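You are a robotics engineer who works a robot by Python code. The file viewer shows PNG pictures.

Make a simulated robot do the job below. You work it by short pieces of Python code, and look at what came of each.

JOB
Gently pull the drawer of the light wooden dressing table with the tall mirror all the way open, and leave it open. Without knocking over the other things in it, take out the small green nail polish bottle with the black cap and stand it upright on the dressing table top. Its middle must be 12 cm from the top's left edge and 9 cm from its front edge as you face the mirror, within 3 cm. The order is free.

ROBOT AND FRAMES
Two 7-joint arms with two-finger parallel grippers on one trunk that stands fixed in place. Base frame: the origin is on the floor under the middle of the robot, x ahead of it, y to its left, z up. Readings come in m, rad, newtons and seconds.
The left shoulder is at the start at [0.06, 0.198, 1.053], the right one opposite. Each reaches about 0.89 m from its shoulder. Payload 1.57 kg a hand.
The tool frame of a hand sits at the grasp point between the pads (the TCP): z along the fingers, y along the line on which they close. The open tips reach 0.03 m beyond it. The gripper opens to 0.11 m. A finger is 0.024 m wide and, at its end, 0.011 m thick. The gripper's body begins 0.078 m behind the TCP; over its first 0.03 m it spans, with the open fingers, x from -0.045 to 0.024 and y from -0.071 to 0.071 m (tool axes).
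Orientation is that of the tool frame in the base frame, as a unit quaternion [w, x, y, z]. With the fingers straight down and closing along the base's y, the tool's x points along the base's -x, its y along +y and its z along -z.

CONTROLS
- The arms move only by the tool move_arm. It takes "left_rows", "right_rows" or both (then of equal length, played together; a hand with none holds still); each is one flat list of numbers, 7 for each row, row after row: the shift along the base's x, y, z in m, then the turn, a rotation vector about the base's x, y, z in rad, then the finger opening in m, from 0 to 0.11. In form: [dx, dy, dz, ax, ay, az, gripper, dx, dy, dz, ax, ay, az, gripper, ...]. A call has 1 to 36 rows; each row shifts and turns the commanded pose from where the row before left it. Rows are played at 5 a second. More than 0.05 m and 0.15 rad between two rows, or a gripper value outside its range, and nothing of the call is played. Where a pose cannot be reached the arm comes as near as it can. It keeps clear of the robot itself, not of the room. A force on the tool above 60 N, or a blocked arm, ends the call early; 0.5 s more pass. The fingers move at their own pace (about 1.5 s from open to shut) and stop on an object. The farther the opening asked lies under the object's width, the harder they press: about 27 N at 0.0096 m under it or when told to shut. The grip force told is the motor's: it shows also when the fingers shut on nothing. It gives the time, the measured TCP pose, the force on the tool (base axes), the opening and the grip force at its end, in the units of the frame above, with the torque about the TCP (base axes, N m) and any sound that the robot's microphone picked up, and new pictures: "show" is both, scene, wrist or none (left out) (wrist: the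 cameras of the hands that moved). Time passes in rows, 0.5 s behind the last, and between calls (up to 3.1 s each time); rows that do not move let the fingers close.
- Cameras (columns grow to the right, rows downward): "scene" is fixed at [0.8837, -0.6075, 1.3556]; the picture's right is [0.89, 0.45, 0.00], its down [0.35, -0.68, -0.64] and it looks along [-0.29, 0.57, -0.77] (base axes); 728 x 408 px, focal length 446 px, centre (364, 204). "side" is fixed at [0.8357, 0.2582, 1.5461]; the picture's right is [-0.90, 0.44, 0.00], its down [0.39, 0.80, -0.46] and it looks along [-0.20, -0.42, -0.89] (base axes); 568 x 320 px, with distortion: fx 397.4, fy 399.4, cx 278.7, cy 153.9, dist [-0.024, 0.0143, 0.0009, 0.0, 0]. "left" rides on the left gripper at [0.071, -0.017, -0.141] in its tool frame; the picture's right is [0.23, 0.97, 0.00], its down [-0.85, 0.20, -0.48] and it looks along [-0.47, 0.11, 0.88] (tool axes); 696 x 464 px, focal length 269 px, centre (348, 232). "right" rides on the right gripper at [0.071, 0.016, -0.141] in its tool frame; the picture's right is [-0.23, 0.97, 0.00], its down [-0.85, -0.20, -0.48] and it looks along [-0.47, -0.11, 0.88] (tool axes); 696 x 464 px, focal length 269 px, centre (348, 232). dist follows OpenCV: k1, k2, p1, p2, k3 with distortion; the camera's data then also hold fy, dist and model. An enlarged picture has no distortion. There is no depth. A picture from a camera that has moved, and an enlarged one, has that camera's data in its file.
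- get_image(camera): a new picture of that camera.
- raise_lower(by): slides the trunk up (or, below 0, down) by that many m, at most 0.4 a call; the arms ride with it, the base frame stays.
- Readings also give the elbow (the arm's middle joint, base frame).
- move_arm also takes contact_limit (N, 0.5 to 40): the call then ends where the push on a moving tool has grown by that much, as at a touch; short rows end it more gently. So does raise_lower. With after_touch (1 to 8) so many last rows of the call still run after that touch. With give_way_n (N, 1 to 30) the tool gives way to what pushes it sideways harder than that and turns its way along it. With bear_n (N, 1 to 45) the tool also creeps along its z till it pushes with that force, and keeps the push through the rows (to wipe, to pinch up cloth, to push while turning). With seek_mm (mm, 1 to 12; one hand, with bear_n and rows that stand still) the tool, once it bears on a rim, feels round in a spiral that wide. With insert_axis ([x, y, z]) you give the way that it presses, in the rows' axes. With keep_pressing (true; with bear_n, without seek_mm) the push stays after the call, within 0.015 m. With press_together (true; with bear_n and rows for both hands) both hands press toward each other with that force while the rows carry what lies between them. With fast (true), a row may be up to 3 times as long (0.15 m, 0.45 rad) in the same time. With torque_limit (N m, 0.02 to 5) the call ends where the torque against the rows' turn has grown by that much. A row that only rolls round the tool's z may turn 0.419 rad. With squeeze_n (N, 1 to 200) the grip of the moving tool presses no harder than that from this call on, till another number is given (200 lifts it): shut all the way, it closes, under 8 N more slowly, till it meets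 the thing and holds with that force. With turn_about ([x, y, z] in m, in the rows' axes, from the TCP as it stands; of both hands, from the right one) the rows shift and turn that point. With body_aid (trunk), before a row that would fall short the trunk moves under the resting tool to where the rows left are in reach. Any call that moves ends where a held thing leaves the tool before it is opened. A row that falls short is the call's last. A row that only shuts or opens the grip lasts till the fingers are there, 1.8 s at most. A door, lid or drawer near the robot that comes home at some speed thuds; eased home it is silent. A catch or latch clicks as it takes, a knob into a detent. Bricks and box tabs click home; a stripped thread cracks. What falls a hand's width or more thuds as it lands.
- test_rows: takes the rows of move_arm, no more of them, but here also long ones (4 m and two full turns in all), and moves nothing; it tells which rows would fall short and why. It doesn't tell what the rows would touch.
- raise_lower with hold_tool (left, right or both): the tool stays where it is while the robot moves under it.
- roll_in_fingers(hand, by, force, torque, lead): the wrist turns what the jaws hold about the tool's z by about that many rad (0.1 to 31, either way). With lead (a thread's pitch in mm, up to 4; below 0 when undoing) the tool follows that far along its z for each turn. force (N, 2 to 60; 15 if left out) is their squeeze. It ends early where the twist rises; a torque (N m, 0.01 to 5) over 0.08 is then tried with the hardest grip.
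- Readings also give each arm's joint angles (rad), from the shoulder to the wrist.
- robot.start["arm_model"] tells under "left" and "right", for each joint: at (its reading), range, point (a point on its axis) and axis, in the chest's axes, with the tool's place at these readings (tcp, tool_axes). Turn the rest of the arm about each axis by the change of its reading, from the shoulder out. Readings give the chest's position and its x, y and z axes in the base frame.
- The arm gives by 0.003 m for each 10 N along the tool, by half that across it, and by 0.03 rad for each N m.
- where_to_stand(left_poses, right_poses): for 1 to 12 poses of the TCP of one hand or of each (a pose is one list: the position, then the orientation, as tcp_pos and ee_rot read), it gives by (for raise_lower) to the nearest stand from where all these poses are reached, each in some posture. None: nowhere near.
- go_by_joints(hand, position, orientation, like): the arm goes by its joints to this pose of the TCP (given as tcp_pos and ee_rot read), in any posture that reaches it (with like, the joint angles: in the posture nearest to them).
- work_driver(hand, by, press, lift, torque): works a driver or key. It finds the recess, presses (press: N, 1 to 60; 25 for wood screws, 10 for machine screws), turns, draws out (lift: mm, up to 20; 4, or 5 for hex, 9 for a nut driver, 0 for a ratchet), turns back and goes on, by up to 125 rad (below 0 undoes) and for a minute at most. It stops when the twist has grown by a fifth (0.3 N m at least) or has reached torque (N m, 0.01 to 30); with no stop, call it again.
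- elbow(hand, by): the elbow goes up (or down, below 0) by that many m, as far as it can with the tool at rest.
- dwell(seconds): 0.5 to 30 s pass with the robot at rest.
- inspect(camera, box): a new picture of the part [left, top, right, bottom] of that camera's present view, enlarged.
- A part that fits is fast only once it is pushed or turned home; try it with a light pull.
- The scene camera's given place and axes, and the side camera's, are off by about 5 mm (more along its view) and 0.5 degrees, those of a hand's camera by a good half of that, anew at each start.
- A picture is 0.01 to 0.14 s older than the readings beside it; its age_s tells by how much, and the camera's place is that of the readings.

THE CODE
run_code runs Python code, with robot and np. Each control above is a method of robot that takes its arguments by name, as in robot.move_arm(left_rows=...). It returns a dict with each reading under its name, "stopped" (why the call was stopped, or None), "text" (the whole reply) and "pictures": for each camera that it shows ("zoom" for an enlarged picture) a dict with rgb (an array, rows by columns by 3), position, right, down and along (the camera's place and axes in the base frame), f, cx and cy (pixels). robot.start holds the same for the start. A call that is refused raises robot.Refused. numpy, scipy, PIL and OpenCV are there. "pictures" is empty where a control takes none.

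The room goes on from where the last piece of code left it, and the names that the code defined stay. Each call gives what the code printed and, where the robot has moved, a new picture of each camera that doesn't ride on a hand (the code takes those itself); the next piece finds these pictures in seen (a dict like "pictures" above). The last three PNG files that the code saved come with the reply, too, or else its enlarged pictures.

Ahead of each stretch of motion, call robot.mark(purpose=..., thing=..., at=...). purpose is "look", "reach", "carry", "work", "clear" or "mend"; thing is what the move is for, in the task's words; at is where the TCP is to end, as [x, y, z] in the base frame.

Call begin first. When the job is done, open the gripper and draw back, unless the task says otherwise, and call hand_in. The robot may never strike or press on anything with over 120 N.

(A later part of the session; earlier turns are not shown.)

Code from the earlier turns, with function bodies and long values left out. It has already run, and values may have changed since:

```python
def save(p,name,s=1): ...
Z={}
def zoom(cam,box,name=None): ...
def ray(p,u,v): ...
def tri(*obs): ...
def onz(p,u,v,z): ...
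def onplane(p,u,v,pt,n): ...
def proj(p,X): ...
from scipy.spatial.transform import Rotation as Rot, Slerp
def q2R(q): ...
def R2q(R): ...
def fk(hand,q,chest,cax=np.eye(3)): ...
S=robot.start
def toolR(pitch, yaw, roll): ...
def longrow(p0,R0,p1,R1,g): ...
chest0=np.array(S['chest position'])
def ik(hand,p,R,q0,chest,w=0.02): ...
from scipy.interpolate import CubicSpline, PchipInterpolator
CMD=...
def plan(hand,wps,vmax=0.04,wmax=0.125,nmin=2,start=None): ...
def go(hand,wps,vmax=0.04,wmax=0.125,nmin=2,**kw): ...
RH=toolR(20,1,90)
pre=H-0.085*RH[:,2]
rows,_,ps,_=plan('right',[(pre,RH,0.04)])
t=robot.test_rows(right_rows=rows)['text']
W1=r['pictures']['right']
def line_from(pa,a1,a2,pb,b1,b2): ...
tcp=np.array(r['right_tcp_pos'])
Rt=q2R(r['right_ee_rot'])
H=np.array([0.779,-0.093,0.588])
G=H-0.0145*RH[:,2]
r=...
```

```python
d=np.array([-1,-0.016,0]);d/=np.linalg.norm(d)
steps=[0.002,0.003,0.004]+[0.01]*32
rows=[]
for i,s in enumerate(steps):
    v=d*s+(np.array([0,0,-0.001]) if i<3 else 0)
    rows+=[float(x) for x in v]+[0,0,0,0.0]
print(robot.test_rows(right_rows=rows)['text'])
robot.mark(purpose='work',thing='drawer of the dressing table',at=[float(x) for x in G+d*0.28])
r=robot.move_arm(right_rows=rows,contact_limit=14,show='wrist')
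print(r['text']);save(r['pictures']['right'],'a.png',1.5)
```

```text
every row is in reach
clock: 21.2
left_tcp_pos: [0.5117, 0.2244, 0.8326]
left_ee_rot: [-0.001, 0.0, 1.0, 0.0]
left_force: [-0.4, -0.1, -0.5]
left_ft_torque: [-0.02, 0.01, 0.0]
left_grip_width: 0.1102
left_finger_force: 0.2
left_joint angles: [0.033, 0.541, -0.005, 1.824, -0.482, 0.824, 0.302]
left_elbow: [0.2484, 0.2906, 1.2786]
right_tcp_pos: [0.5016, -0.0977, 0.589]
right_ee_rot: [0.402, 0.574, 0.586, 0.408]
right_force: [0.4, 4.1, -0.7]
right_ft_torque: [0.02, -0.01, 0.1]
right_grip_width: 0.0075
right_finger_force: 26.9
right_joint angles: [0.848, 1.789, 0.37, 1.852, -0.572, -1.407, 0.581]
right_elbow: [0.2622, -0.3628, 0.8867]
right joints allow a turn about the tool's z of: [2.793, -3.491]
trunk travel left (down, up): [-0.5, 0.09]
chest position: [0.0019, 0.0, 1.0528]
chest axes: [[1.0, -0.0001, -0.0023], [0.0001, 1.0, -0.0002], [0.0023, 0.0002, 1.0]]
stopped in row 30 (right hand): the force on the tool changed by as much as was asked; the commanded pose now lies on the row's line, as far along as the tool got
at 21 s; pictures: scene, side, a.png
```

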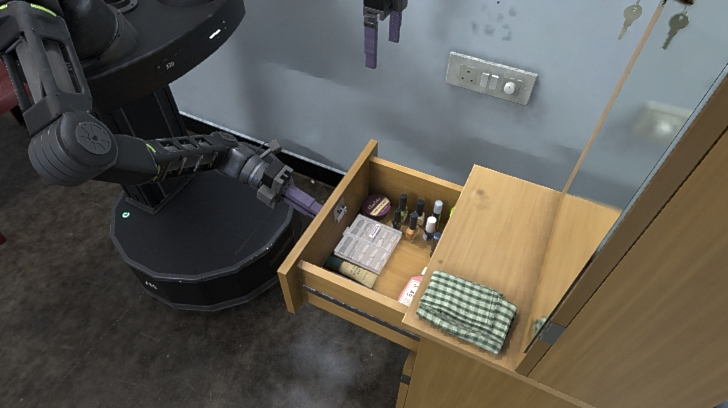

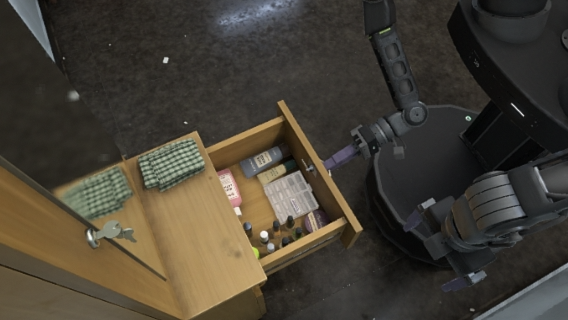

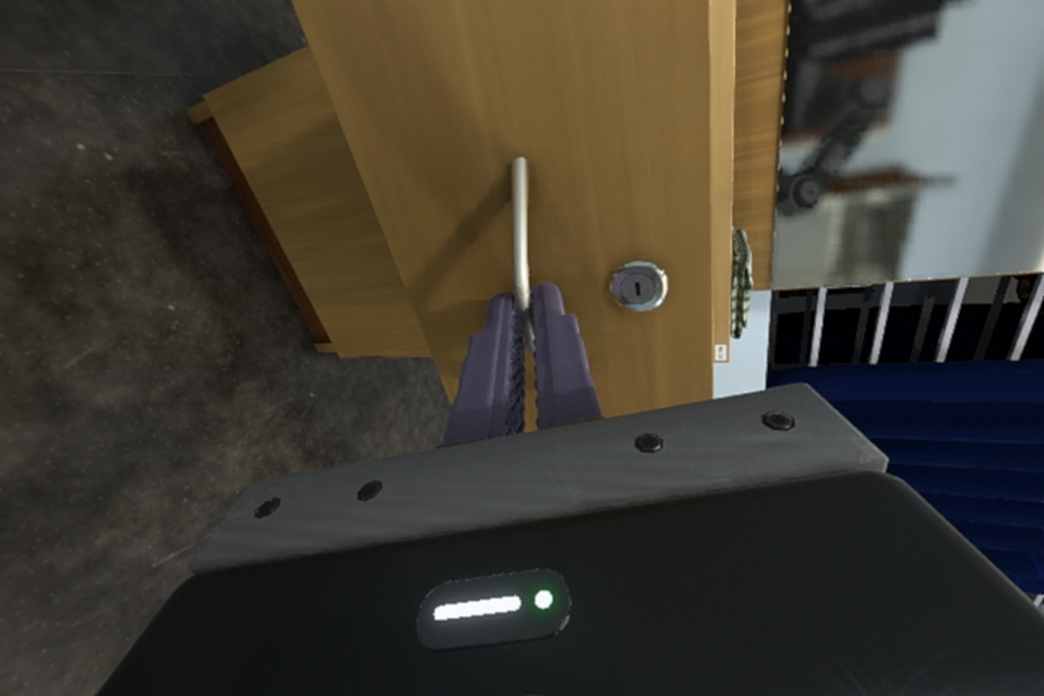

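```python
Z['sc4']=zoom('scene',[350,180,470,260],'a.png')
Z['si4']=zoom('side',[230,205,325,265],'b.png')
save(Z['sc4'],'a.png',2);save(Z['si4'],'b.png',2.5)
Z['sc5']=zoom('scene',[265,130,490,370]);save(Z['sc5'],'c.png',2)
```

```text
scene [350, 180, 470, 260] (408, 728, 3) {'position': array([ 0.8837, -0.6075,  1.3556]), 'right': array([0.891 , 0.4539, 0.    ]), 'down': array([ 0.3479, -0.6828, -0.6425]), 'along': array([-0.2916,  0.5724, -0.7663]), 'f': 2276.0, 'cx': 129.4, 'cy': 122.4, 'age_s': 0.045}
side [230, 205, 325, 265] (319, 568, 3) {'position': array([0.8357, 0.2582, 1.5461]), 'right': array([-0.8982,  0.4396,  0.    ]), 'down': array([ 0.3895,  0.796 , -0.4634]), 'along': array([-0.2037, -0.4162, -0.8862]), 'f': 2117.7, 'cx': 290.4, 'cy': -270.9, 'age_s': 0.02}
scene [265, 130, 490, 370] (408, 728, 3) {'position': array([ 0.8837, -0.6075,  1.3556]), 'right': array([0.891 , 0.4539, 0.    ]), 'down': array([ 0.3479, -0.6828, -0.6425]), 'along': array([-0.2916,  0.5724, -0.7663]), 'f': 758.7, 'cx': 341.1, 'cy': 125.8, 'age_s': 0.045}
at 21 s; pictures: a.png, b.png, c.png
```

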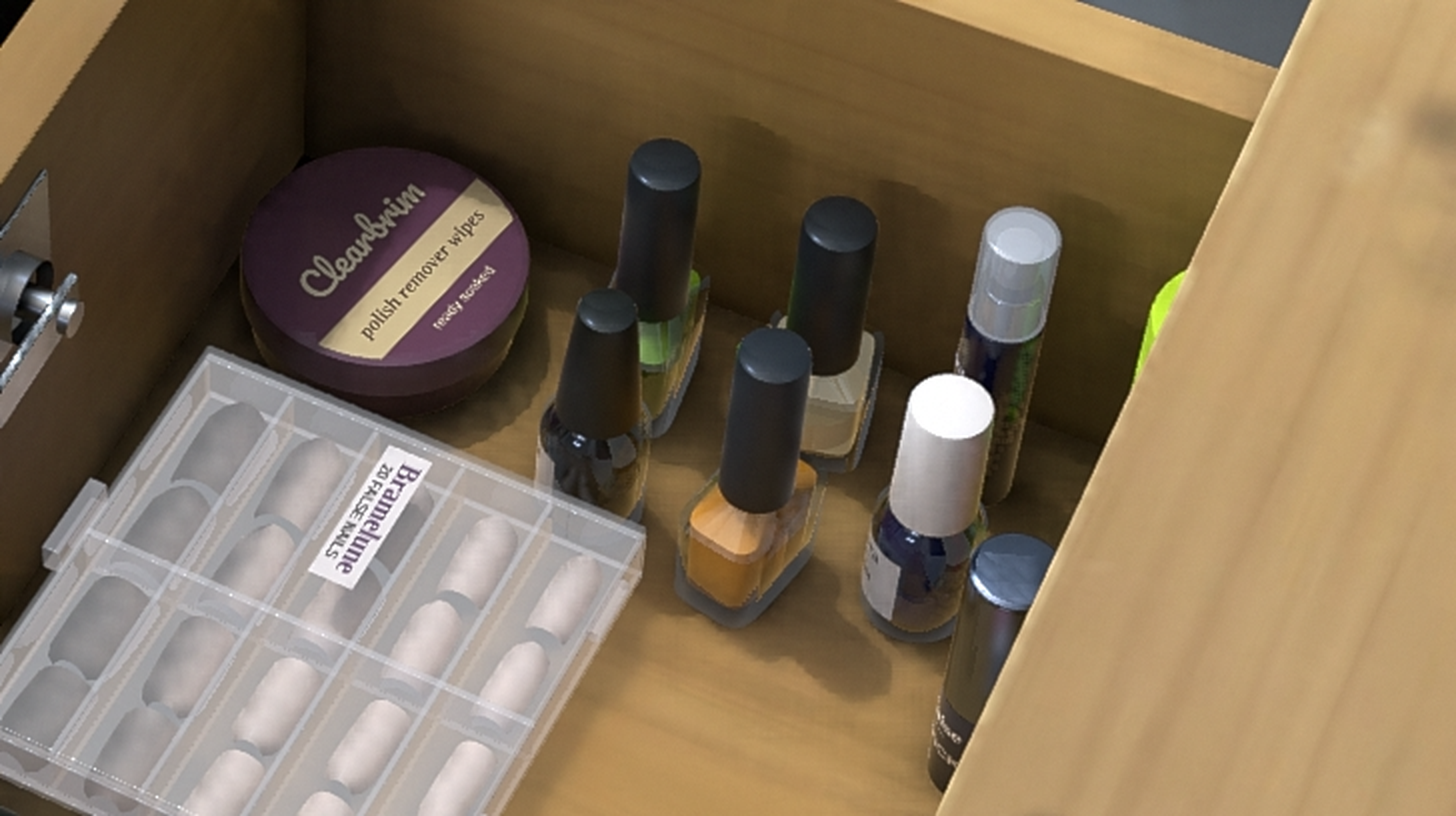

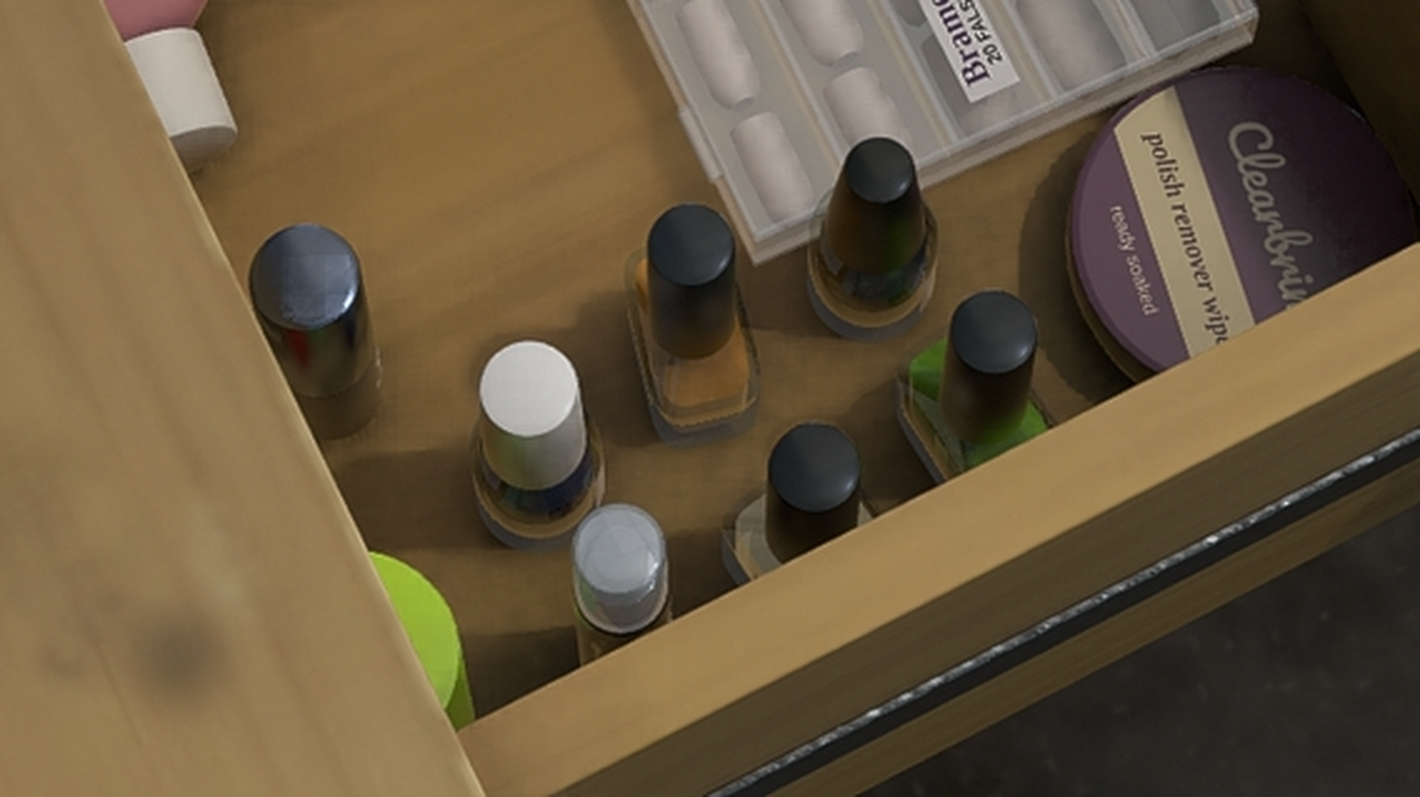

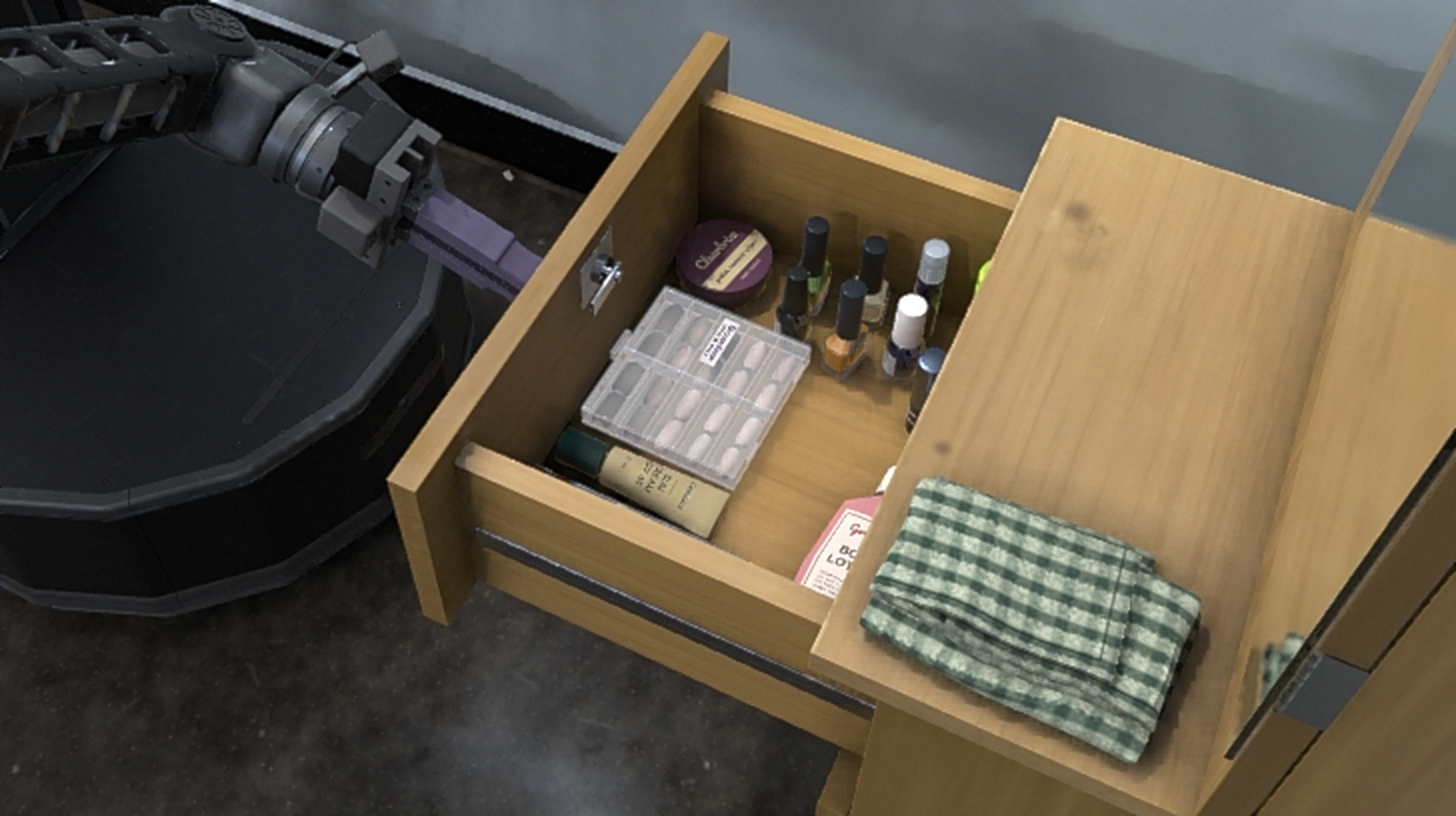

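```python
robot.mark(purpose='work',thing='drawer of the dressing table',at=[0.498,-0.0977,0.589])
r=robot.move_arm(right_rows=[-0.002,0.0004,0,0,0,0,0, -0.002,0.0004,0,0,0,0,0, -0.001,0,0,0,0,0,0]+[0,0,0,0,0,0,0]*2)
def brief(r,h='right'):
    for k in r:
        if k.startswith(h) or k in('stopped','clock','chest position') or 'sound' in k: print(k,r[k])
    for l in r['text'].split('\n'):
        if not l.startswith(('left','right','clock','chest','trunk')): print('>>',l)
brief(r)
A=Z['sc4'];B=Z['si4']
caps={'green':((665,163),(994,331)),'cone':((607,309),(880,169)),'beige':((840,222),(814,466)),'orange':((774,354),(691,244)),'white':((950,405),(529,388)),'clear':((1022,235),(620,550)),'lip':((1012,570),(305,275))}
C={}
for k,(a,b) in caps.items():
    C[k],e=tri((A,a[0]/2,a[1]/2),(B,b[0]/2.5,b[1]/2.5));print(k,C[k],e)
print('box corner top',tri((A,645/2,528/2),(B,755/2.5,248/2.5)))
print('box corner bottom',tri((A,641/2,578/2),(B,757/2.5,268/2.5)))
print('tin label',tri((A,383/2,358/2),(B,1113/2.5,128/2.5)))
Z['si5']=zoom('side',[190,85,380,300]);save(Z['si5'],'c.png',2.5)
```

```text
stopped None
clock 22.2
right_tcp_pos [0.5016, -0.0977, 0.5889]
right_ee_rot [0.402, 0.573, 0.587, 0.408]
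right_force [12.3, 5.1, -3.0]
right_mean force [10.65, 5.19, -3.1]
right_ft_torque [0.03, 0.03, 0.11]
right_grip_width 0.0075
right_finger_force 27.3
right_joint angles [0.935, 1.82, 0.412, 1.859, -0.63, -1.363, 0.508]
right_elbow [0.2431, -0.3714, 0.8703]
right joints allow a turn about the tool's z of [2.793, -3.491]
chest position [0.003, 0.0004, 1.0513]
green [0.6645 0.0218 0.5958] [0.0006, 0.0006]
cone [ 0.6682 -0.017   0.5893] [0.0005, 0.0005]
beige [0.7044 0.0283 0.59  ] [0.0009, 0.0009]
orange [ 0.7073 -0.0175  0.5963] [0.0007, 0.0007]
white [ 0.7449 -0.008   0.5894] [0.0011, 0.0011]
clear [0.7444 0.0303 0.605 ] [0.0009, 0.0009]
lip [ 0.773  -0.0449  0.5924] [0.0015, 0.0015]
box corner top (array([ 0.6874, -0.0291,  0.5352]), [0.0014, 0.0014])
box corner bottom (array([ 0.6872, -0.03  ,  0.5177]), [0.0006, 0.0006])
tin label (array([ 0.6152, -0.0176,  0.5429]), [0.0002, 0.0002])
side [190, 85, 380, 300] (319, 568, 3) {'position': array([0.8357, 0.2582, 1.5461]), 'right': array([-0.8982,  0.4396,  0.    ]), 'down': array([ 0.3895,  0.796 , -0.4634]), 'along': array([-0.2037, -0.4162, -0.8862]), 'f': 591.0, 'cx': 274.5, 'cy': 102.2, 'age_s': 0.024}
at 22 s; pictures: scene, side, c.png
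```

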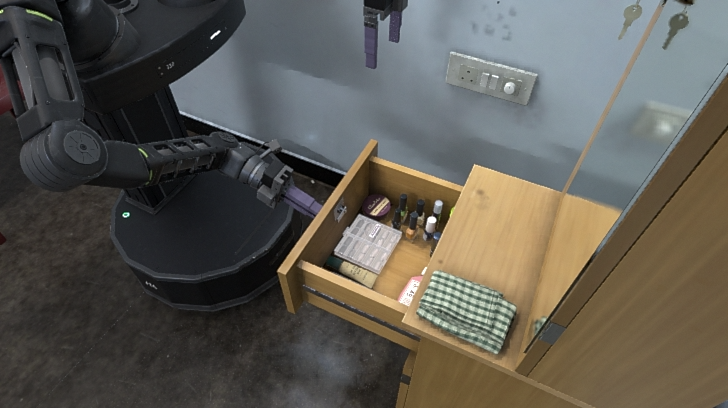

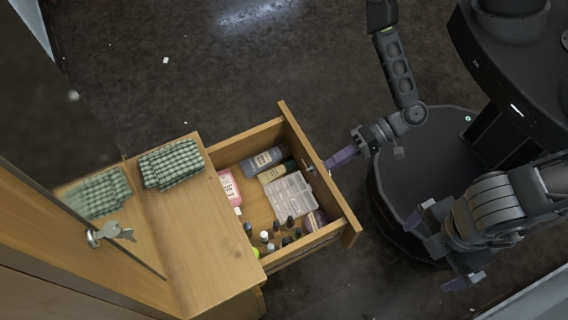

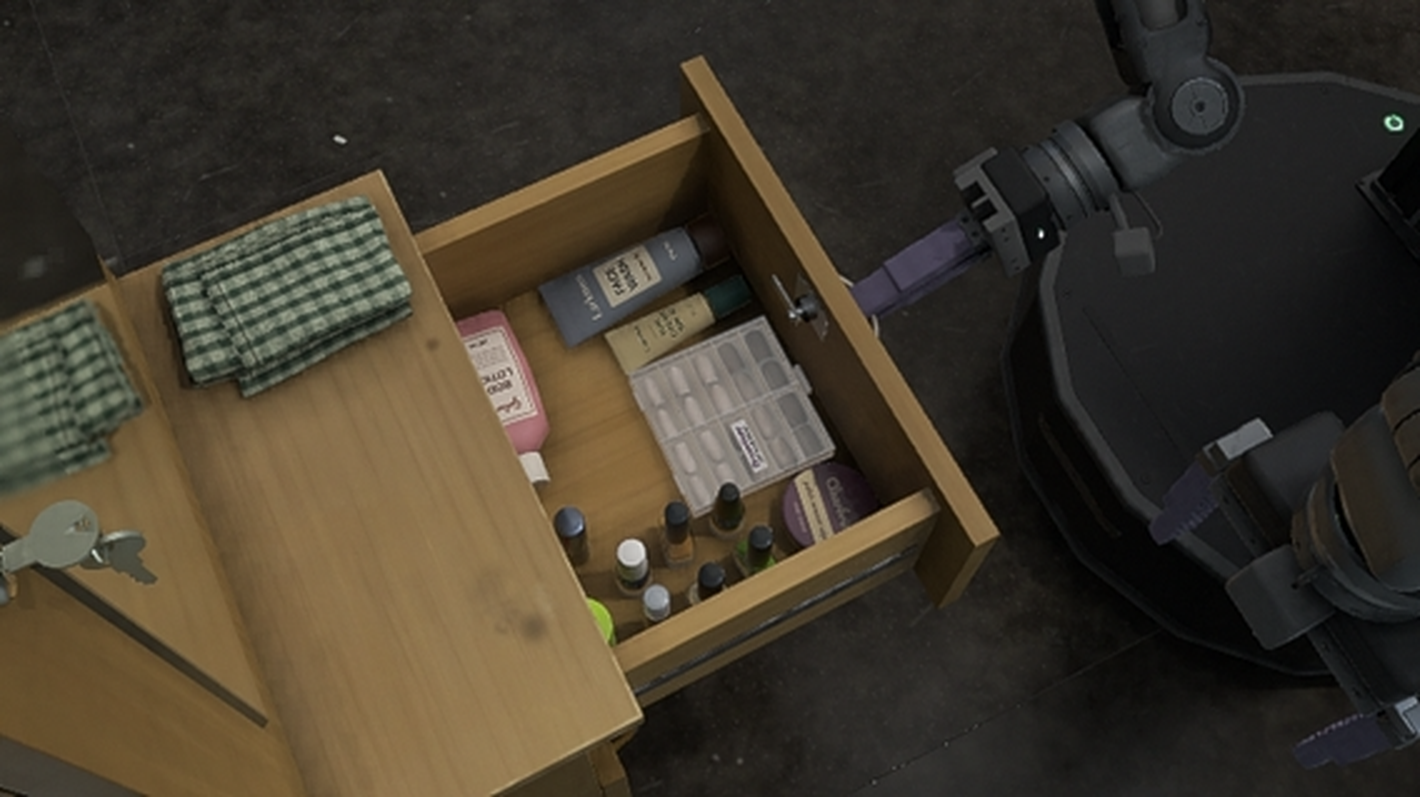

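```python
A5=Z['sc5'];B5=Z['si5']
for k,(a,b) in {'front L outer':((706,31),(1000,535)),'front L inner':((729,38),(977,547)),'front R outer':((388,480),(702,56)),'front R inner':((415,490),(682,65)),'left wall inner':((703,103),(924,489)),'left wall outer':((714,90),(936,508)),'right wall inner':((470,441),(705,130)),'lock tip':((619,268),(790,314))}.items():
    print(k,tri((A5,a[0]/2,a[1]/2),(B5,b[0]/2.5,b[1]/2.5)))
# bottle profile
for z in (0.596,0.56,0.555,0.52):
    X=np.r_[C['green'][:2],z];print(z,proj(A,X)*2,proj(B,X)*2.5)
CMD['right']=[np.array([0.4966,-0.0965,0.590]),RH,0.0]
DZ=0.145;PIT=38;OFF=0.018
grip=np.array([0.667,0.023,0.587]);tgt=np.array([0.882,-0.0125,0.587+0.162])
for roll in (0,180):
  for yaw in (85,90):
    RP=toolR(PIT,yaw,roll);RT=toolR(PIT,12.7,roll)
    pk=grip-OFF*RP[:,2];pl=tgt-OFF*RT[:,2];up=np.array([0,0,1.])
    W=[(CMD['right'][0],RH),(CMD['right'][0]-0.035*RH[:,2],RH),(np.array([0.47,-0.09,0.72]),RH),(pk+up*(0.06+DZ),RP),(pk+up*DZ,RP),(pk+up*(DZ+0.19),RP),(pl+up*(DZ+0.03),RT),(pl+up*DZ,RT)]
    rows=sum([longrow(a[0],a[1],b[0],b[1],0.03) for a,b in zip(W,W[1:])],[])
    print(roll,yaw,'turn',np.degrees(Rot.from_matrix(RP@RH.T).magnitude()).round(),robot.test_rows(right_rows=[float(x) for x in rows])['text'])
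    q=np.array(r['right_joint angles'])
    for a,b in zip(W,W[1:]):
        sl=Slerp([0,1],Rot.from_matrix([a[1],b[1]]))
        for t in np.linspace(0,1,9)[1:]:
            q,e1,e2=ik('right',a[0]*(1-t)+b[0]*t,sl(t).as_matrix(),q,chest0)
        print('   ',q.round(2),round(e1,4),round(e2,3),fk('right',q,chest0)[2][3].round(2))
```

```text
front L outer (array([0.5416, 0.1003, 0.6539]), [0.0002, 0.0002])
front L inner (array([0.5588, 0.1007, 0.6543]), [0.0, 0.0])
front R outer (array([ 0.5506, -0.2999,  0.6599]), [0.0009, 0.0009])
front R inner (array([ 0.5672, -0.2988,  0.6606]), [0.0008, 0.0008])
left wall inner (array([0.5644, 0.0504, 0.6387]), [0.0002, 0.0002])
left wall outer (array([0.5648, 0.0649, 0.6389]), [0.0006, 0.0006])
right wall inner (array([ 0.5709, -0.2514,  0.644 ]), [0.0005, 0.0005])
lock tip (array([ 0.5816, -0.0985,  0.6348]), [0.0008, 0.0008])
0.596 [667.4 163.8] [996.5  329.25]
0.56 [656.6 267.8] [988.   385.25]
0.555 [655.  281.8] [987.  392.5]
0.52 [645. 377.] [979.25 443.25]
0 85 turn 146.0 every row is in reach
    [ 1.03  1.84  0.37  1.96 -0.7  -1.41  0.45] 0.0 0.0 [ 0.22 -0.39  0.86]
    [ 1.2   1.78  0.6   2.31 -0.6  -1.41  0.08] 0.0 0.0 [ 0.19 -0.42  0.87]
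    [ 0.02  1.21 -0.03  1.01 -2.42 -0.99  1.19] 0.0 0.0 [ 0.36 -0.23  1.12]
    [ 0.05  1.36 -0.03  0.9  -2.42 -0.98  1.14] 0.0 0.0 [ 0.37 -0.23  1.07]
    [-0.08  0.98 -0.06  1.07 -2.46 -1.1   1.37] 0.0 0.0 [ 0.33 -0.23  1.19]
    [-0.44  1.41 -0.84  0.56 -2.43 -0.49  2.88] 0.0001 0.0 [ 0.35 -0.11  1.12]
    [-0.43  1.44 -0.82  0.57 -2.42 -0.44  2.85] 0.0 0.0 [ 0.35 -0.11  1.1 ]
0 90 turn 150.0 every row is in reach
    [ 1.03  1.84  0.37  1.96 -0.7  -1.41  0.45] 0.0 0.0 [ 0.22 -0.39  0.86]
    [ 1.2   1.78  0.6   2.31 -0.6  -1.41  0.08] 0.0 0.0 [ 0.19 -0.42  0.87]
    [ 0.01  1.29 -0.04  0.85 -2.47 -1.12  1.2 ] 0.0 0.0 [ 0.37 -0.22  1.1 ]
    [ 0.05  1.45 -0.04  0.71 -2.46 -1.12  1.17] 0.0 0.0 [ 0.37 -0.21  1.05]
    [-0.07  1.06 -0.06  0.92 -2.49 -1.22  1.36] 0.0 0.0 [ 0.35 -0.22  1.17]
    [-0.44  1.4  -0.84  0.56 -2.44 -0.49  2.88] 0.0001 0.0 [ 0.35 -0.11  1.12]
    [-0.43  1.44 -0.81  0.57 -2.43 -0.44  2.85] 0.0 0.0 [ 0.35 -0.11  1.1 ]
180 85 turn 83.0 every row is in reach
    [ 1.03  1.84  0.37  1.96 -0.7  -1.41  0.45] 0.0 0.0 [ 0.22 -0.39  0.86]
    [ 1.2   1.78  0.6   2.31 -0.6  -1.41  0.08] 0.0 0.0 [ 0.19 -0.42  0.87]
    [ 0.57  1.76  1.57  1.01  1.91 -1.18 -1.17] 0.0 0.0 [ 0.33 -0.3   0.95]
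    [ 0.55  1.85  1.55  0.9   1.9  -1.15 -1.3 ] 0.0 0.0 [ 0.33 -0.29  0.93]
    [ 0.51  1.58  1.65  1.07  1.97 -1.29 -0.99] 0.0 0.0 [ 0.35 -0.31  1.01]
    [ 0.05  1.52  1.29  0.56  1.22 -0.77  0.39] 0.0 0.0 [ 0.37 -0.18  1.07]
    [ 0.07  1.56  1.27  0.57  1.19 -0.73  0.42] 0.0 0.0 [ 0.37 -0.19  1.05]
180 90 turn 85.0 every row is in reach
    [ 1.03  1.84  0.37  1.96 -0.7  -1.41  0.45] 0.0 0.0 [ 0.22 -0.39  0.86]
    [ 1.2   1.78  0.6   2.31 -0.6  -1.41  0.08] 0.0 0.0 [ 0.19 -0.42  0.87]
    [ 0.48  1.75  1.57  0.85  1.97 -1.27 -1.31] 0.0 0.0 [ 0.35 -0.28  0.96]
    [ 0.45  1.84  1.56  0.71  1.97 -1.25 -1.44] 0.0 0.0 [ 0.34 -0.26  0.94]
    [ 0.44  1.57  1.64  0.92  2.03 -1.37 -1.12] 0.0 0.0 [ 0.35 -0.29  1.02]
    [ 0.05  1.51  1.24  0.56  1.26 -0.76  0.4 ] 0.0 0.0 [ 0.37 -0.18  1.07]
    [ 0.07  1.54  1.22  0.57  1.24 -0.71  0.43] 0.0 0.0 [ 0.37 -0.19  1.05]
at 22 s; pictures: scene, side
```

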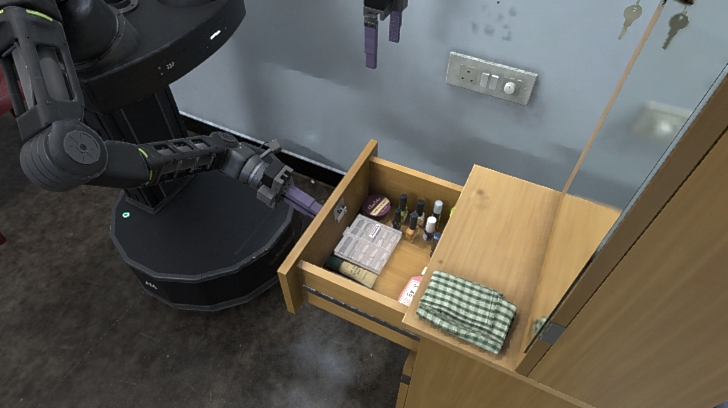

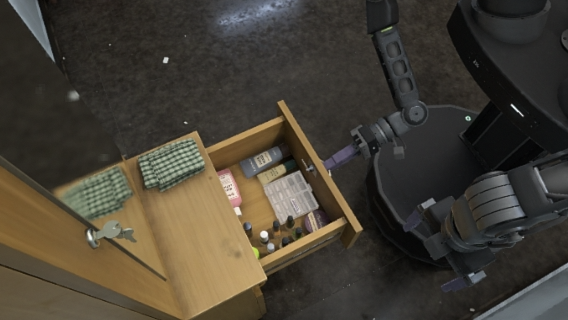

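```python
def gpts(g):
    pts=[]
    for z in np.linspace(-0.078,0.03,10):
        th=0.011 if z>-0.005 else 0.02
        for x in (-0.014,0,0.014):
            for y in (g/2,g/2+th,-g/2,-g/2-th): pts.append([x,y,z])
    for z in (-0.078,-0.093,-0.108):
        for x in (-0.045,-0.01,0.024):
            for y in np.linspace(-0.071,0.071,7): pts.append([x,y,z])
    for z in (-0.11,-0.13,-0.15):
        for x in (-0.07,0,0.04):
            for y in np.linspace(-0.06,0.06,5): pts.append([x,y,z])
    for z in (-0.12,-0.16):
        for y in (-0.01,0.04): pts.append([0.095,y,z])
    for z in (-0.19,-0.24,-0.28):
        for a in np.arange(8)*np.pi/4: pts.append([0.05*np.cos(a),0.05*np.sin(a),z])
    return np.array(pts)
BOX={'front':([0.543,-0.30,0.51],[0.569,0.102,0.661]),'lwall':([0.56,0.052,0.51],[0.81,0.069,0.643]),'rwall':([0.56,-0.267,0.51],[0.81,-0.248,0.645]),'handle':([0.511,-0.155,0.58],[0.545,-0.035,0.592]),'lock':([0.565,-0.12,0.61],[0.587,-0.075,0.655]),'top':([0.79,-0.30,0.66],[1.2,0.11,0.683]),'cloth':([0.80,-0.29,0.68],[0.97,-0.17,0.72]),'mirror':([0.965,-0.30,0.68],[1.2,0.11,1.9])}
def clear(ps,Rs,g):
    out={}
    for k,(lo,hi) in BOX.items():
        m=[]
        for p,R in zip(ps,Rs.as_matrix()):
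            X=p+gpts(g)@R.T
            m.append(np.linalg.norm(np.maximum(0,np.maximum(np.array(lo)-X,X-np.array(hi))),axis=1).min())
        out[k]=(round(min(m),3),int(np.argmin(m)))
    return out
RP=toolR(PIT,90,180);pk=grip-OFF*RP[:,2]
sl=Slerp([0,1],Rot.from_matrix([RH,RP]))
st=[CMD['right'][0],RH,0.03]
wps=[(st[0]-0.03*RH[:,2]+[0,0,0.003],sl(0.01).as_matrix(),0.03),(np.array([0.478,-0.075,0.70]),sl(0.25).as_matrix(),0.03),(np.array([0.56,-0.035,0.785]),sl(0.62).as_matrix(),0.03),(pk+up*(0.06+DZ),RP,0.03)]
rows,_,ps,Rs=plan('right',wps,vmax=0.03,wmax=0.1,start=st)
print(len(rows)//7,clear(ps,Rs,0.03));print(clear(ps[3:],Rs[3:],0.03));print(ps.round(3))
RT=toolR(PIT,12.7,180);pl=tgt-OFF*RT[:,2]
W=[(pk+up*(0.06+DZ),RP),(pk+up*DZ,RP),(pk+up*(DZ+0.19),RP),(pl+up*(DZ+0.03),RT),(pl+up*DZ,RT)]
more=sum([longrow(a[0],a[1],b[0],b[1],0.03) for a,b in zip(W,W[1:])],[])
print(robot.test_rows(right_rows=rows+[float(x) for x in more])['text'])
print('pick',clear([pk+up*t for t in np.linspace(0,0.06,7)],Rot.from_matrix([RP]*7),0.03))
tcp0=np.array([0.6965,-0.0973,0.6151]);Rt0=q2R([0.403,0.575,0.585,0.406])
for u,v in [(250,481),(805,383),(193,570),(887,462)]:
    X=onplane(W1,u/1.5,v/1.5,tcp0+0.024*Rt0[:,0],Rt0[:,0]);print((Rt0.T@(X-tcp0)).round(3))
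```

```text
18 {'front': (np.float64(0.009), 0), 'lwall': (np.float64(0.124), 8), 'rwall': (np.float64(0.141), 0), 'handle': (np.float64(0.002), 0), 'lock': (np.float64(0.032), 0), 'top': (np.float64(0.133), 18), 'cloth': (np.float64(0.13), 18), 'mirror': (np.float64(0.227), 18)}
{'front': (np.float64(0.031), 1), 'lwall': (np.float64(0.124), 5), 'rwall': (np.float64(0.15), 0), 'handle': (np.float64(0.021), 0), 'lock': (np.float64(0.054), 1), 'top': (np.float64(0.133), 15), 'cloth': (np.float64(0.13), 15), 'mirror': (np.float64(0.227), 15)}
[[ 0.497 -0.096  0.59 ]
 [ 0.485 -0.097  0.593]
 [ 0.469 -0.097  0.602]
 [ 0.469 -0.094  0.624]
 [ 0.472 -0.088  0.654]
 [ 0.475 -0.08   0.684]
 [ 0.48  -0.073  0.706]
 [ 0.489 -0.066  0.726]
 [ 0.503 -0.059  0.745]
 [ 0.52  -0.052  0.761]
 [ 0.538 -0.044  0.774]
 [ 0.556 -0.037  0.783]
 [ 0.572 -0.03   0.789]
 [ 0.59  -0.022  0.793]
 [ 0.608 -0.014  0.797]
 [ 0.627 -0.007  0.8  ]
 [ 0.647  0.001  0.802]
 [ 0.66   0.006  0.803]
 [ 0.667  0.009  0.803]]
every row is in reach
pick {'front': (np.float64(0.027), 0), 'lwall': (np.float64(0.011), 0), 'rwall': (np.float64(0.072), 0), 'handle': (np.float64(0.054), 0), 'lock': (np.float64(0.009), 0), 'top': (np.float64(0.052), 0), 'cloth': (np.float64(0.075), 5), 'mirror': (np.float64(0.227), 0)}
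[ 0.024 -0.048 -0.083]
[ 0.024  0.056 -0.084]
[ 0.024 -0.046 -0.102]
[ 0.024  0.055 -0.102]
at 22 s; pictures: scene, side
```

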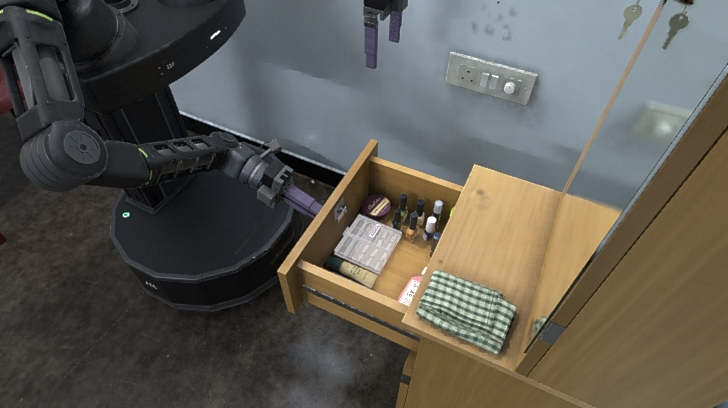

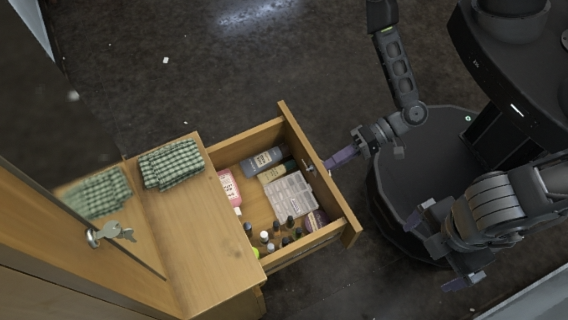

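```python
robot.mark(purpose='clear',thing='drawer handle of the dressing table',at=[0.469,-0.097,0.602])
r=robot.move_arm(right_rows=[0.003,0,0,0,0,0,0.0, 0,0,0,0,0,0,0.03])
brief(r)
assert r['right_grip_width']>0.024 and not r['stopped']
CMD['right']=[np.array(r['right_tcp_pos']),RH,0.03]
robot.mark(purpose='reach',thing='small green nail polish bottle with the black cap',at=[float(x) for x in pk])
def go(hand,wps,vmax=0.04,wmax=0.125,nmin=2,**kw):
    rows,end,_,_=plan(hand,wps,vmax,wmax,nmin)
    r=robot.move_arm(**{hand+'_rows':rows},**kw)
    CMD[hand]=list(end) if not r['stopped'] else [np.array(r[hand+'_tcp_pos']),q2R(r[hand+'_ee_rot']),end[2]]
    print(len(rows)//7,'rows');brief(r,hand);return r
r=go('right',wps,vmax=0.03,wmax=0.1,show='wrist')
W2=r['pictures']['right'];save(W2,'a.png',1.5);r2=r
print(R2q(RP),proj(W2,C['green']))
u,v=proj(W2,C['green'])
Z['w2']=zoom('right',[int(u-75),int(v-50),int(u+75),int(v+50)]);save(Z['w2'],'b.png',1.5)
```

```text
stopped None
clock 23.4
right_tcp_pos [0.4985, -0.0977, 0.5918]
right_ee_rot [0.402, 0.573, 0.586, 0.407]
right_force [0.0, 0.2, -1.0]
right_ft_torque [0.04, -0.02, 0.0]
right_grip_width 0.0306
right_finger_force 0.1
right_joint angles [0.97, 1.834, 0.424, 1.862, -0.651, -1.346, 0.48]
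right_elbow [0.237, -0.3767, 0.8679]
right joints allow a turn about the tool's z of [2.793, -3.491]
chest position [0.0022, -0.0001, 1.0524]
18 rows
stopped None
clock 27.6
right_tcp_pos [0.6696, 0.0098, 0.8005]
right_ee_rot [-0.31, 0.636, 0.637, 0.305]
right_force [0.0, -0.4, -1.4]
right_ft_torque [0.0, 0.0, -0.01]
right_grip_width 0.0306
right_finger_force 0.0
right_joint angles [-0.058, 1.297, -0.199, 0.848, 0.826, 1.166, 1.164]
right_elbow [0.3656, -0.2054, 1.1028]
right joints allow a turn about the tool's z of [1.92, -4.538]
chest position [0.0023, -0.0005, 1.0514]
[-0.3099752105710801, 0.6355433650282367, 0.6355433650282368, 0.30997521057108013] [372.1 279.5]
right [297, 229, 447, 329] (464, 696, 3) {'position': array([ 0.6858, -0.0569,  0.943 ]), 'right': array([ 0.9739, -0.1371, -0.1808]), 'down': array([-0.1966, -0.9075, -0.3712]), 'along': array([-0.1132,  0.3971, -0.9107]), 'f': 1250.0, 'cx': 236.6, 'cy': 13.9, 'age_s': 0.03}
at 28 s; pictures: scene, side, a.png, b.png
```

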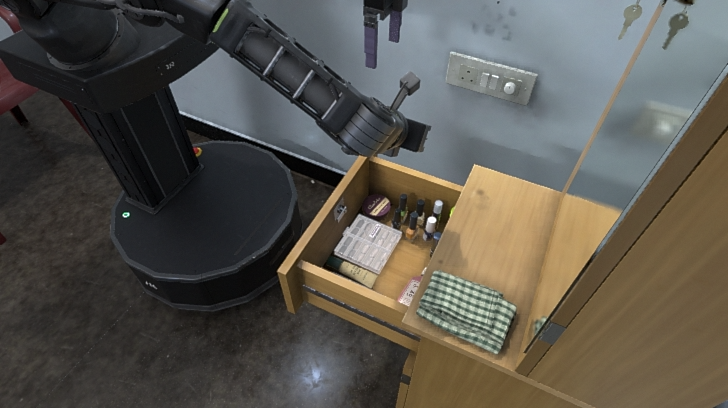

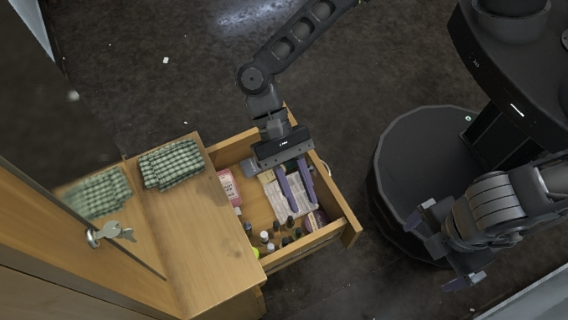

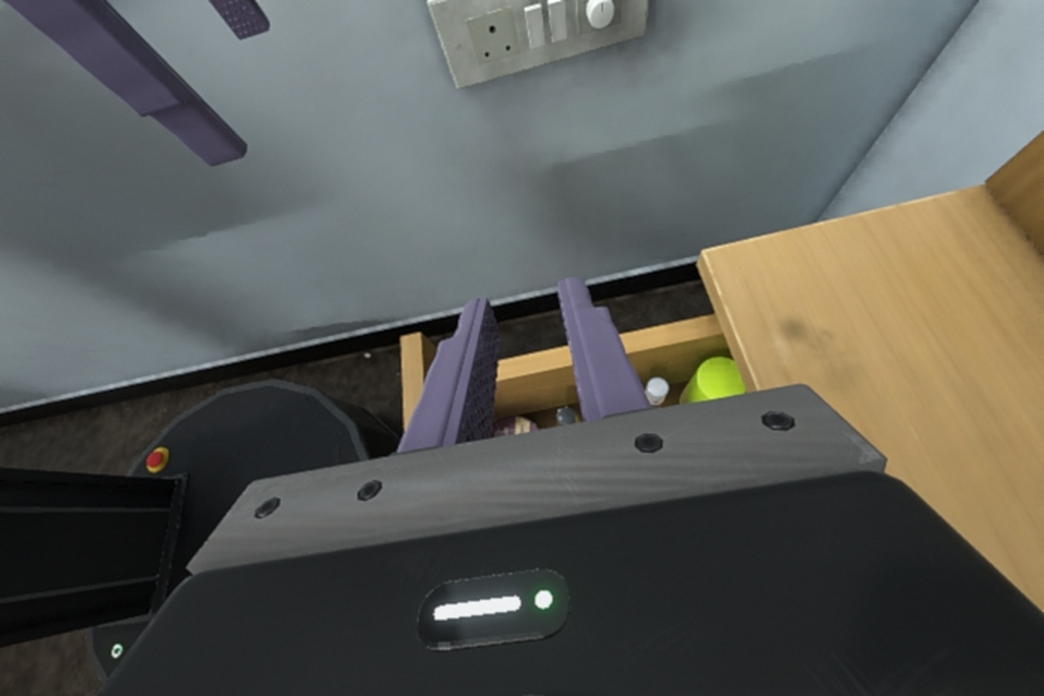

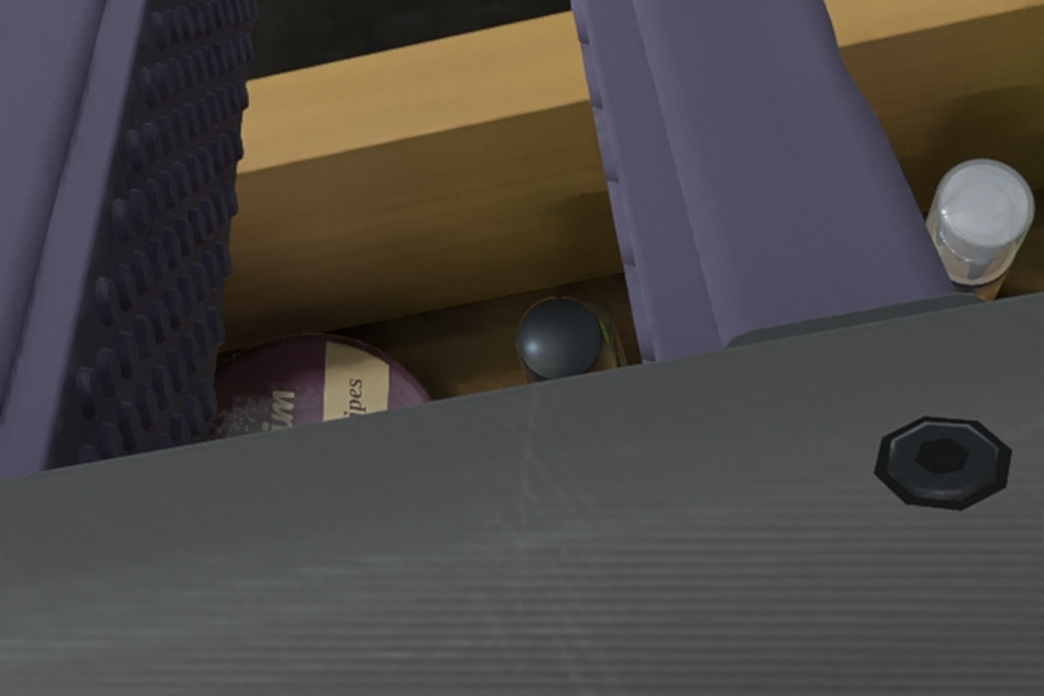

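```python
print(onz(Z['w2'],559/1.5,338/1.5,0.595),onz(Z['w2'],984/1.5,203/1.5,0.605),'corner',onz(W2,702/1.5,250/1.5,0.68))
robot.mark(purpose='reach',thing='small green nail polish bottle with the black cap',at=[float(x) for x in pk])
r=robot.raise_lower(by=-DZ);brief(r);r3=r
CMD['right'][0]=CMD['right'][0]-up*DZ
W3=robot.get_image(camera='right')['pictures']['right'];save(W3,'a.png',1.5)
u,v=proj(W3,C['green']+[0.005,0.003,0])
Z['w3']=zoom('right',[int(u-105),int(v-80),int(u+105),int(v+60)]);save(Z['w3'],'b.png',1.5)
```

```text
[0.6716 0.0232 0.595 ] [0.751  0.0313 0.605 ] corner [0.7933 0.1054 0.68  ]
stopped None
clock 30.0
right_tcp_pos [0.6685, 0.0087, 0.6563]
right_ee_rot [-0.308, 0.636, 0.637, 0.308]
right_force [-0.9, 0.2, 0.4]
right_ft_torque [-0.01, 0.04, 0.03]
right_grip_width 0.0306
right_finger_force 0.0
right_joint angles [-0.056, 1.295, -0.199, 0.852, 0.829, 1.161, 1.161]
right_elbow [0.3679, -0.2082, 0.9574]
chest position [0.0031, 0.0005, 0.9076]
right [254, 158, 464, 298] (464, 696, 3) {'position': array([ 0.6853, -0.0577,  0.8008]), 'right': array([ 0.9737, -0.1413, -0.1787]), 'down': array([-0.2   , -0.9057, -0.3739]), 'along': array([-0.109 ,  0.3998, -0.9101]), 'f': 892.9, 'cx': 311.5, 'cy': 245.3, 'age_s': 0.03}
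at 30 s; pictures: scene, side, a.png, b.png
```

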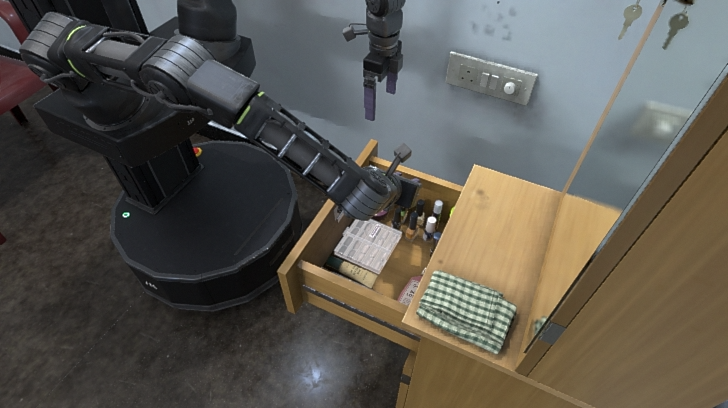

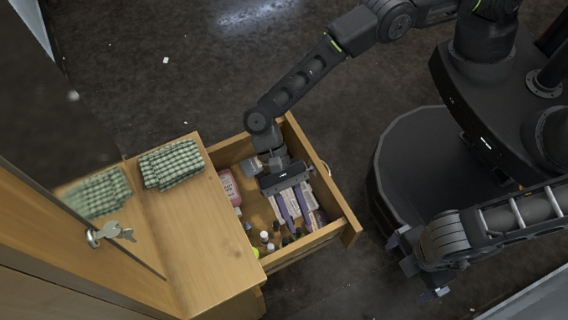

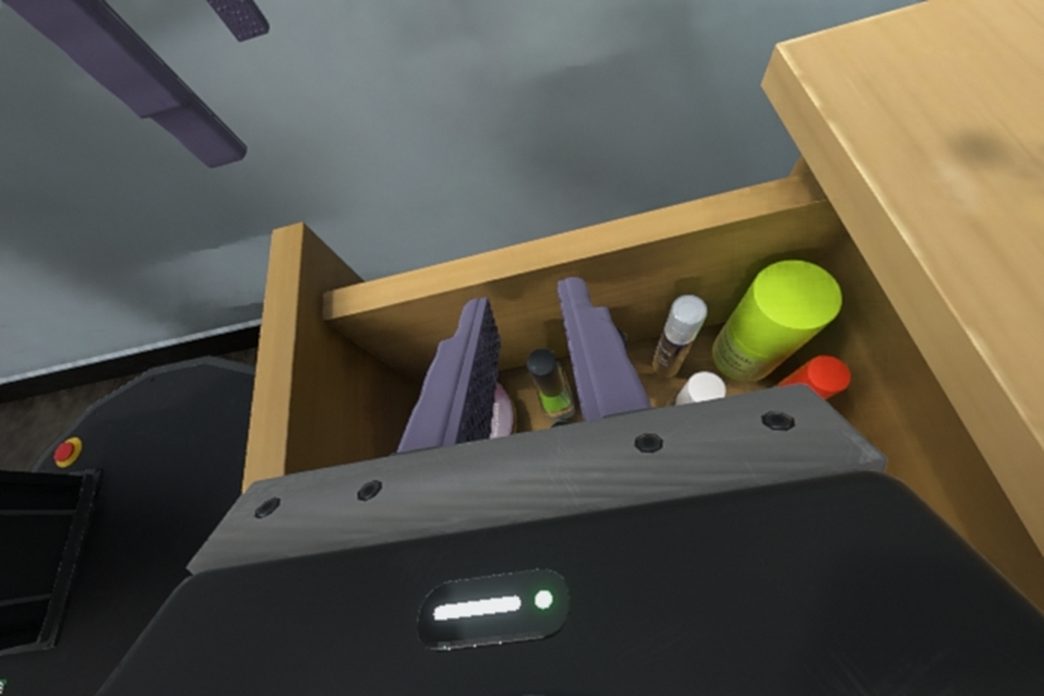

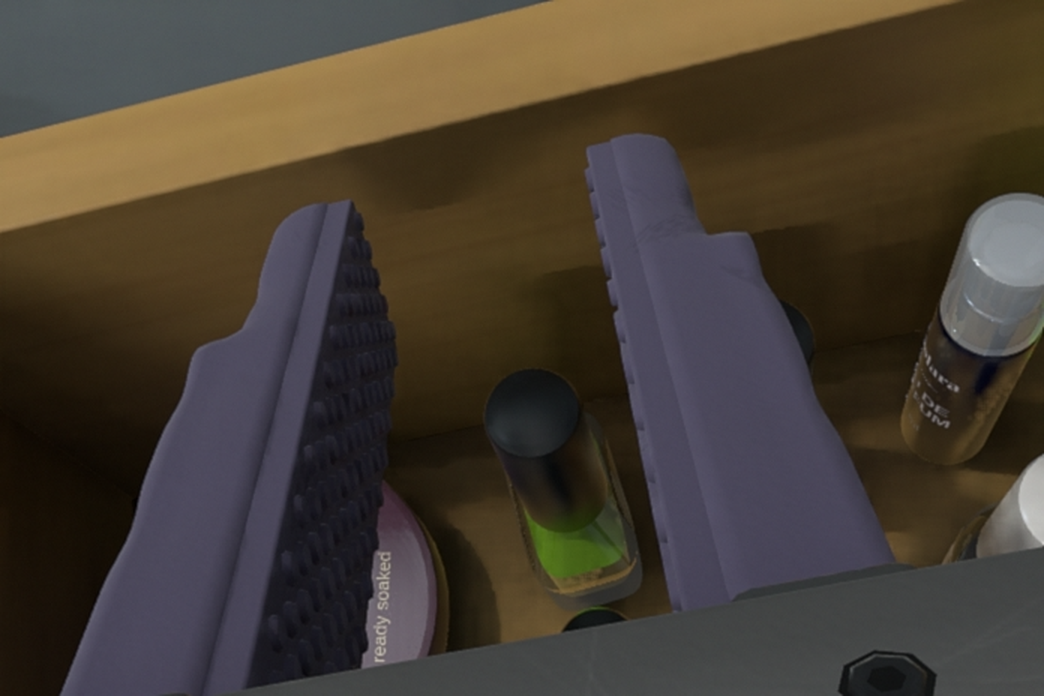

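```python
tcp=np.array(r3['right_tcp_pos']);Rt=q2R(r3['right_ee_rot']);w=Z['w3']
for sx in (1,-1):
  for sy in (-1,1):
    X=tcp+Rt@np.array([sx*0.012,sy*0.0165,0.03]);print(sx,sy,X.round(4),proj(w,X)*1.5)
print('cap',onz(w,533/1.5,412/1.5,0.595),tri((w,533/1.5,412/1.5),(A,665/2,163/2),(B,994/2.5,331/2.5)),tri((w,533/1.5,412/1.5),(Z['w2'],559/1.5,338/1.5)))
print('cap width',np.linalg.norm(onz(w,484/1.5,418/1.5,0.593)-onz(w,582/1.5,404/1.5,0.593)))
print('cone far edge',onz(w,597/1.5,607/1.5,0.589))
print('wall',onz(w,0,232/1.5,0.639),onz(w,950/1.5,0,0.639))
print('corner',tri((W3,778/1.5,43/1.5),(W2,702/1.5,250/1.5)),onz(W3,778/1.5,43/1.5,0.68),onz(W3,925/1.5,0,0.68),onz(W3,1043/1.5,490/1.5,0.68))
print('knot2',tri((W3,980/1.5,147/1.5),(W2,793/1.5,327/1.5)))
print('clear cap',tri((W3,689/1.5,308/1.5),(Z['w2'],984/1.5,203/1.5)))
Z['si6']=zoom('side',[240,180,345,255]);save(Z['si6'],'a.png',2.5)
for sx in (1,-1):
  for sy in (-1,1):
    X=tcp+Rt@np.array([sx*0.012,sy*0.0165,0.03]);print(sx,sy,proj(Z['si6'],X)*2.5)
print(proj(Z['si6'],C['green'])*2.5)
```

```text
1 -1 [0.652  0.0397 0.6471] [329.7  191.55]
1 1 [0.685  0.0397 0.6471] [567.45 138.3 ]
-1 -1 [0.652  0.0248 0.6283] [375.6  343.65]
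-1 1 [0.685  0.0248 0.6283] [600.3 296.4]
cap [0.6703 0.0225 0.595 ] (array([0.6667, 0.0216, 0.5969]), [0.0038, 0.0025, 0.0015]) (array([0.6708, 0.0237, 0.5925]), [0.0007, 0.0007])
cap width 0.0165302752548165
cone far edge [ 0.6746 -0.0099  0.589 ]
wall [0.5997 0.0504 0.639 ] [0.7404 0.0532 0.639 ]
corner (array([0.7939, 0.1062, 0.6786]), [0.0001, 0.0001]) [0.7927 0.1043 0.68  ] [0.8483 0.1061 0.68  ] [ 0.7875 -0.0673  0.68  ]
knot2 (array([0.8304, 0.0348, 0.6775]), [0.0008, 0.0008])
clear cap (array([0.7511, 0.0321, 0.603 ]), [0.0004, 0.0004])
side [240, 180, 345, 255] (319, 568, 3) {'position': array([0.8357, 0.2582, 1.5461]), 'right': array([-0.8982,  0.4396,  0.    ]), 'down': array([ 0.3895,  0.796 , -0.4634]), 'along': array([-0.2037, -0.4162, -0.8862]), 'f': 1696.6, 'cx': 224.7, 'cy': -110.9, 'age_s': 0.03}
1 -1 [878. 507.]
1 1 [743.5  572.25]
-1 -1 [840.75 474.25]
-1 1 [709.5  537.75]
[778.5 529.5]
at 30 s; pictures: a.png
```

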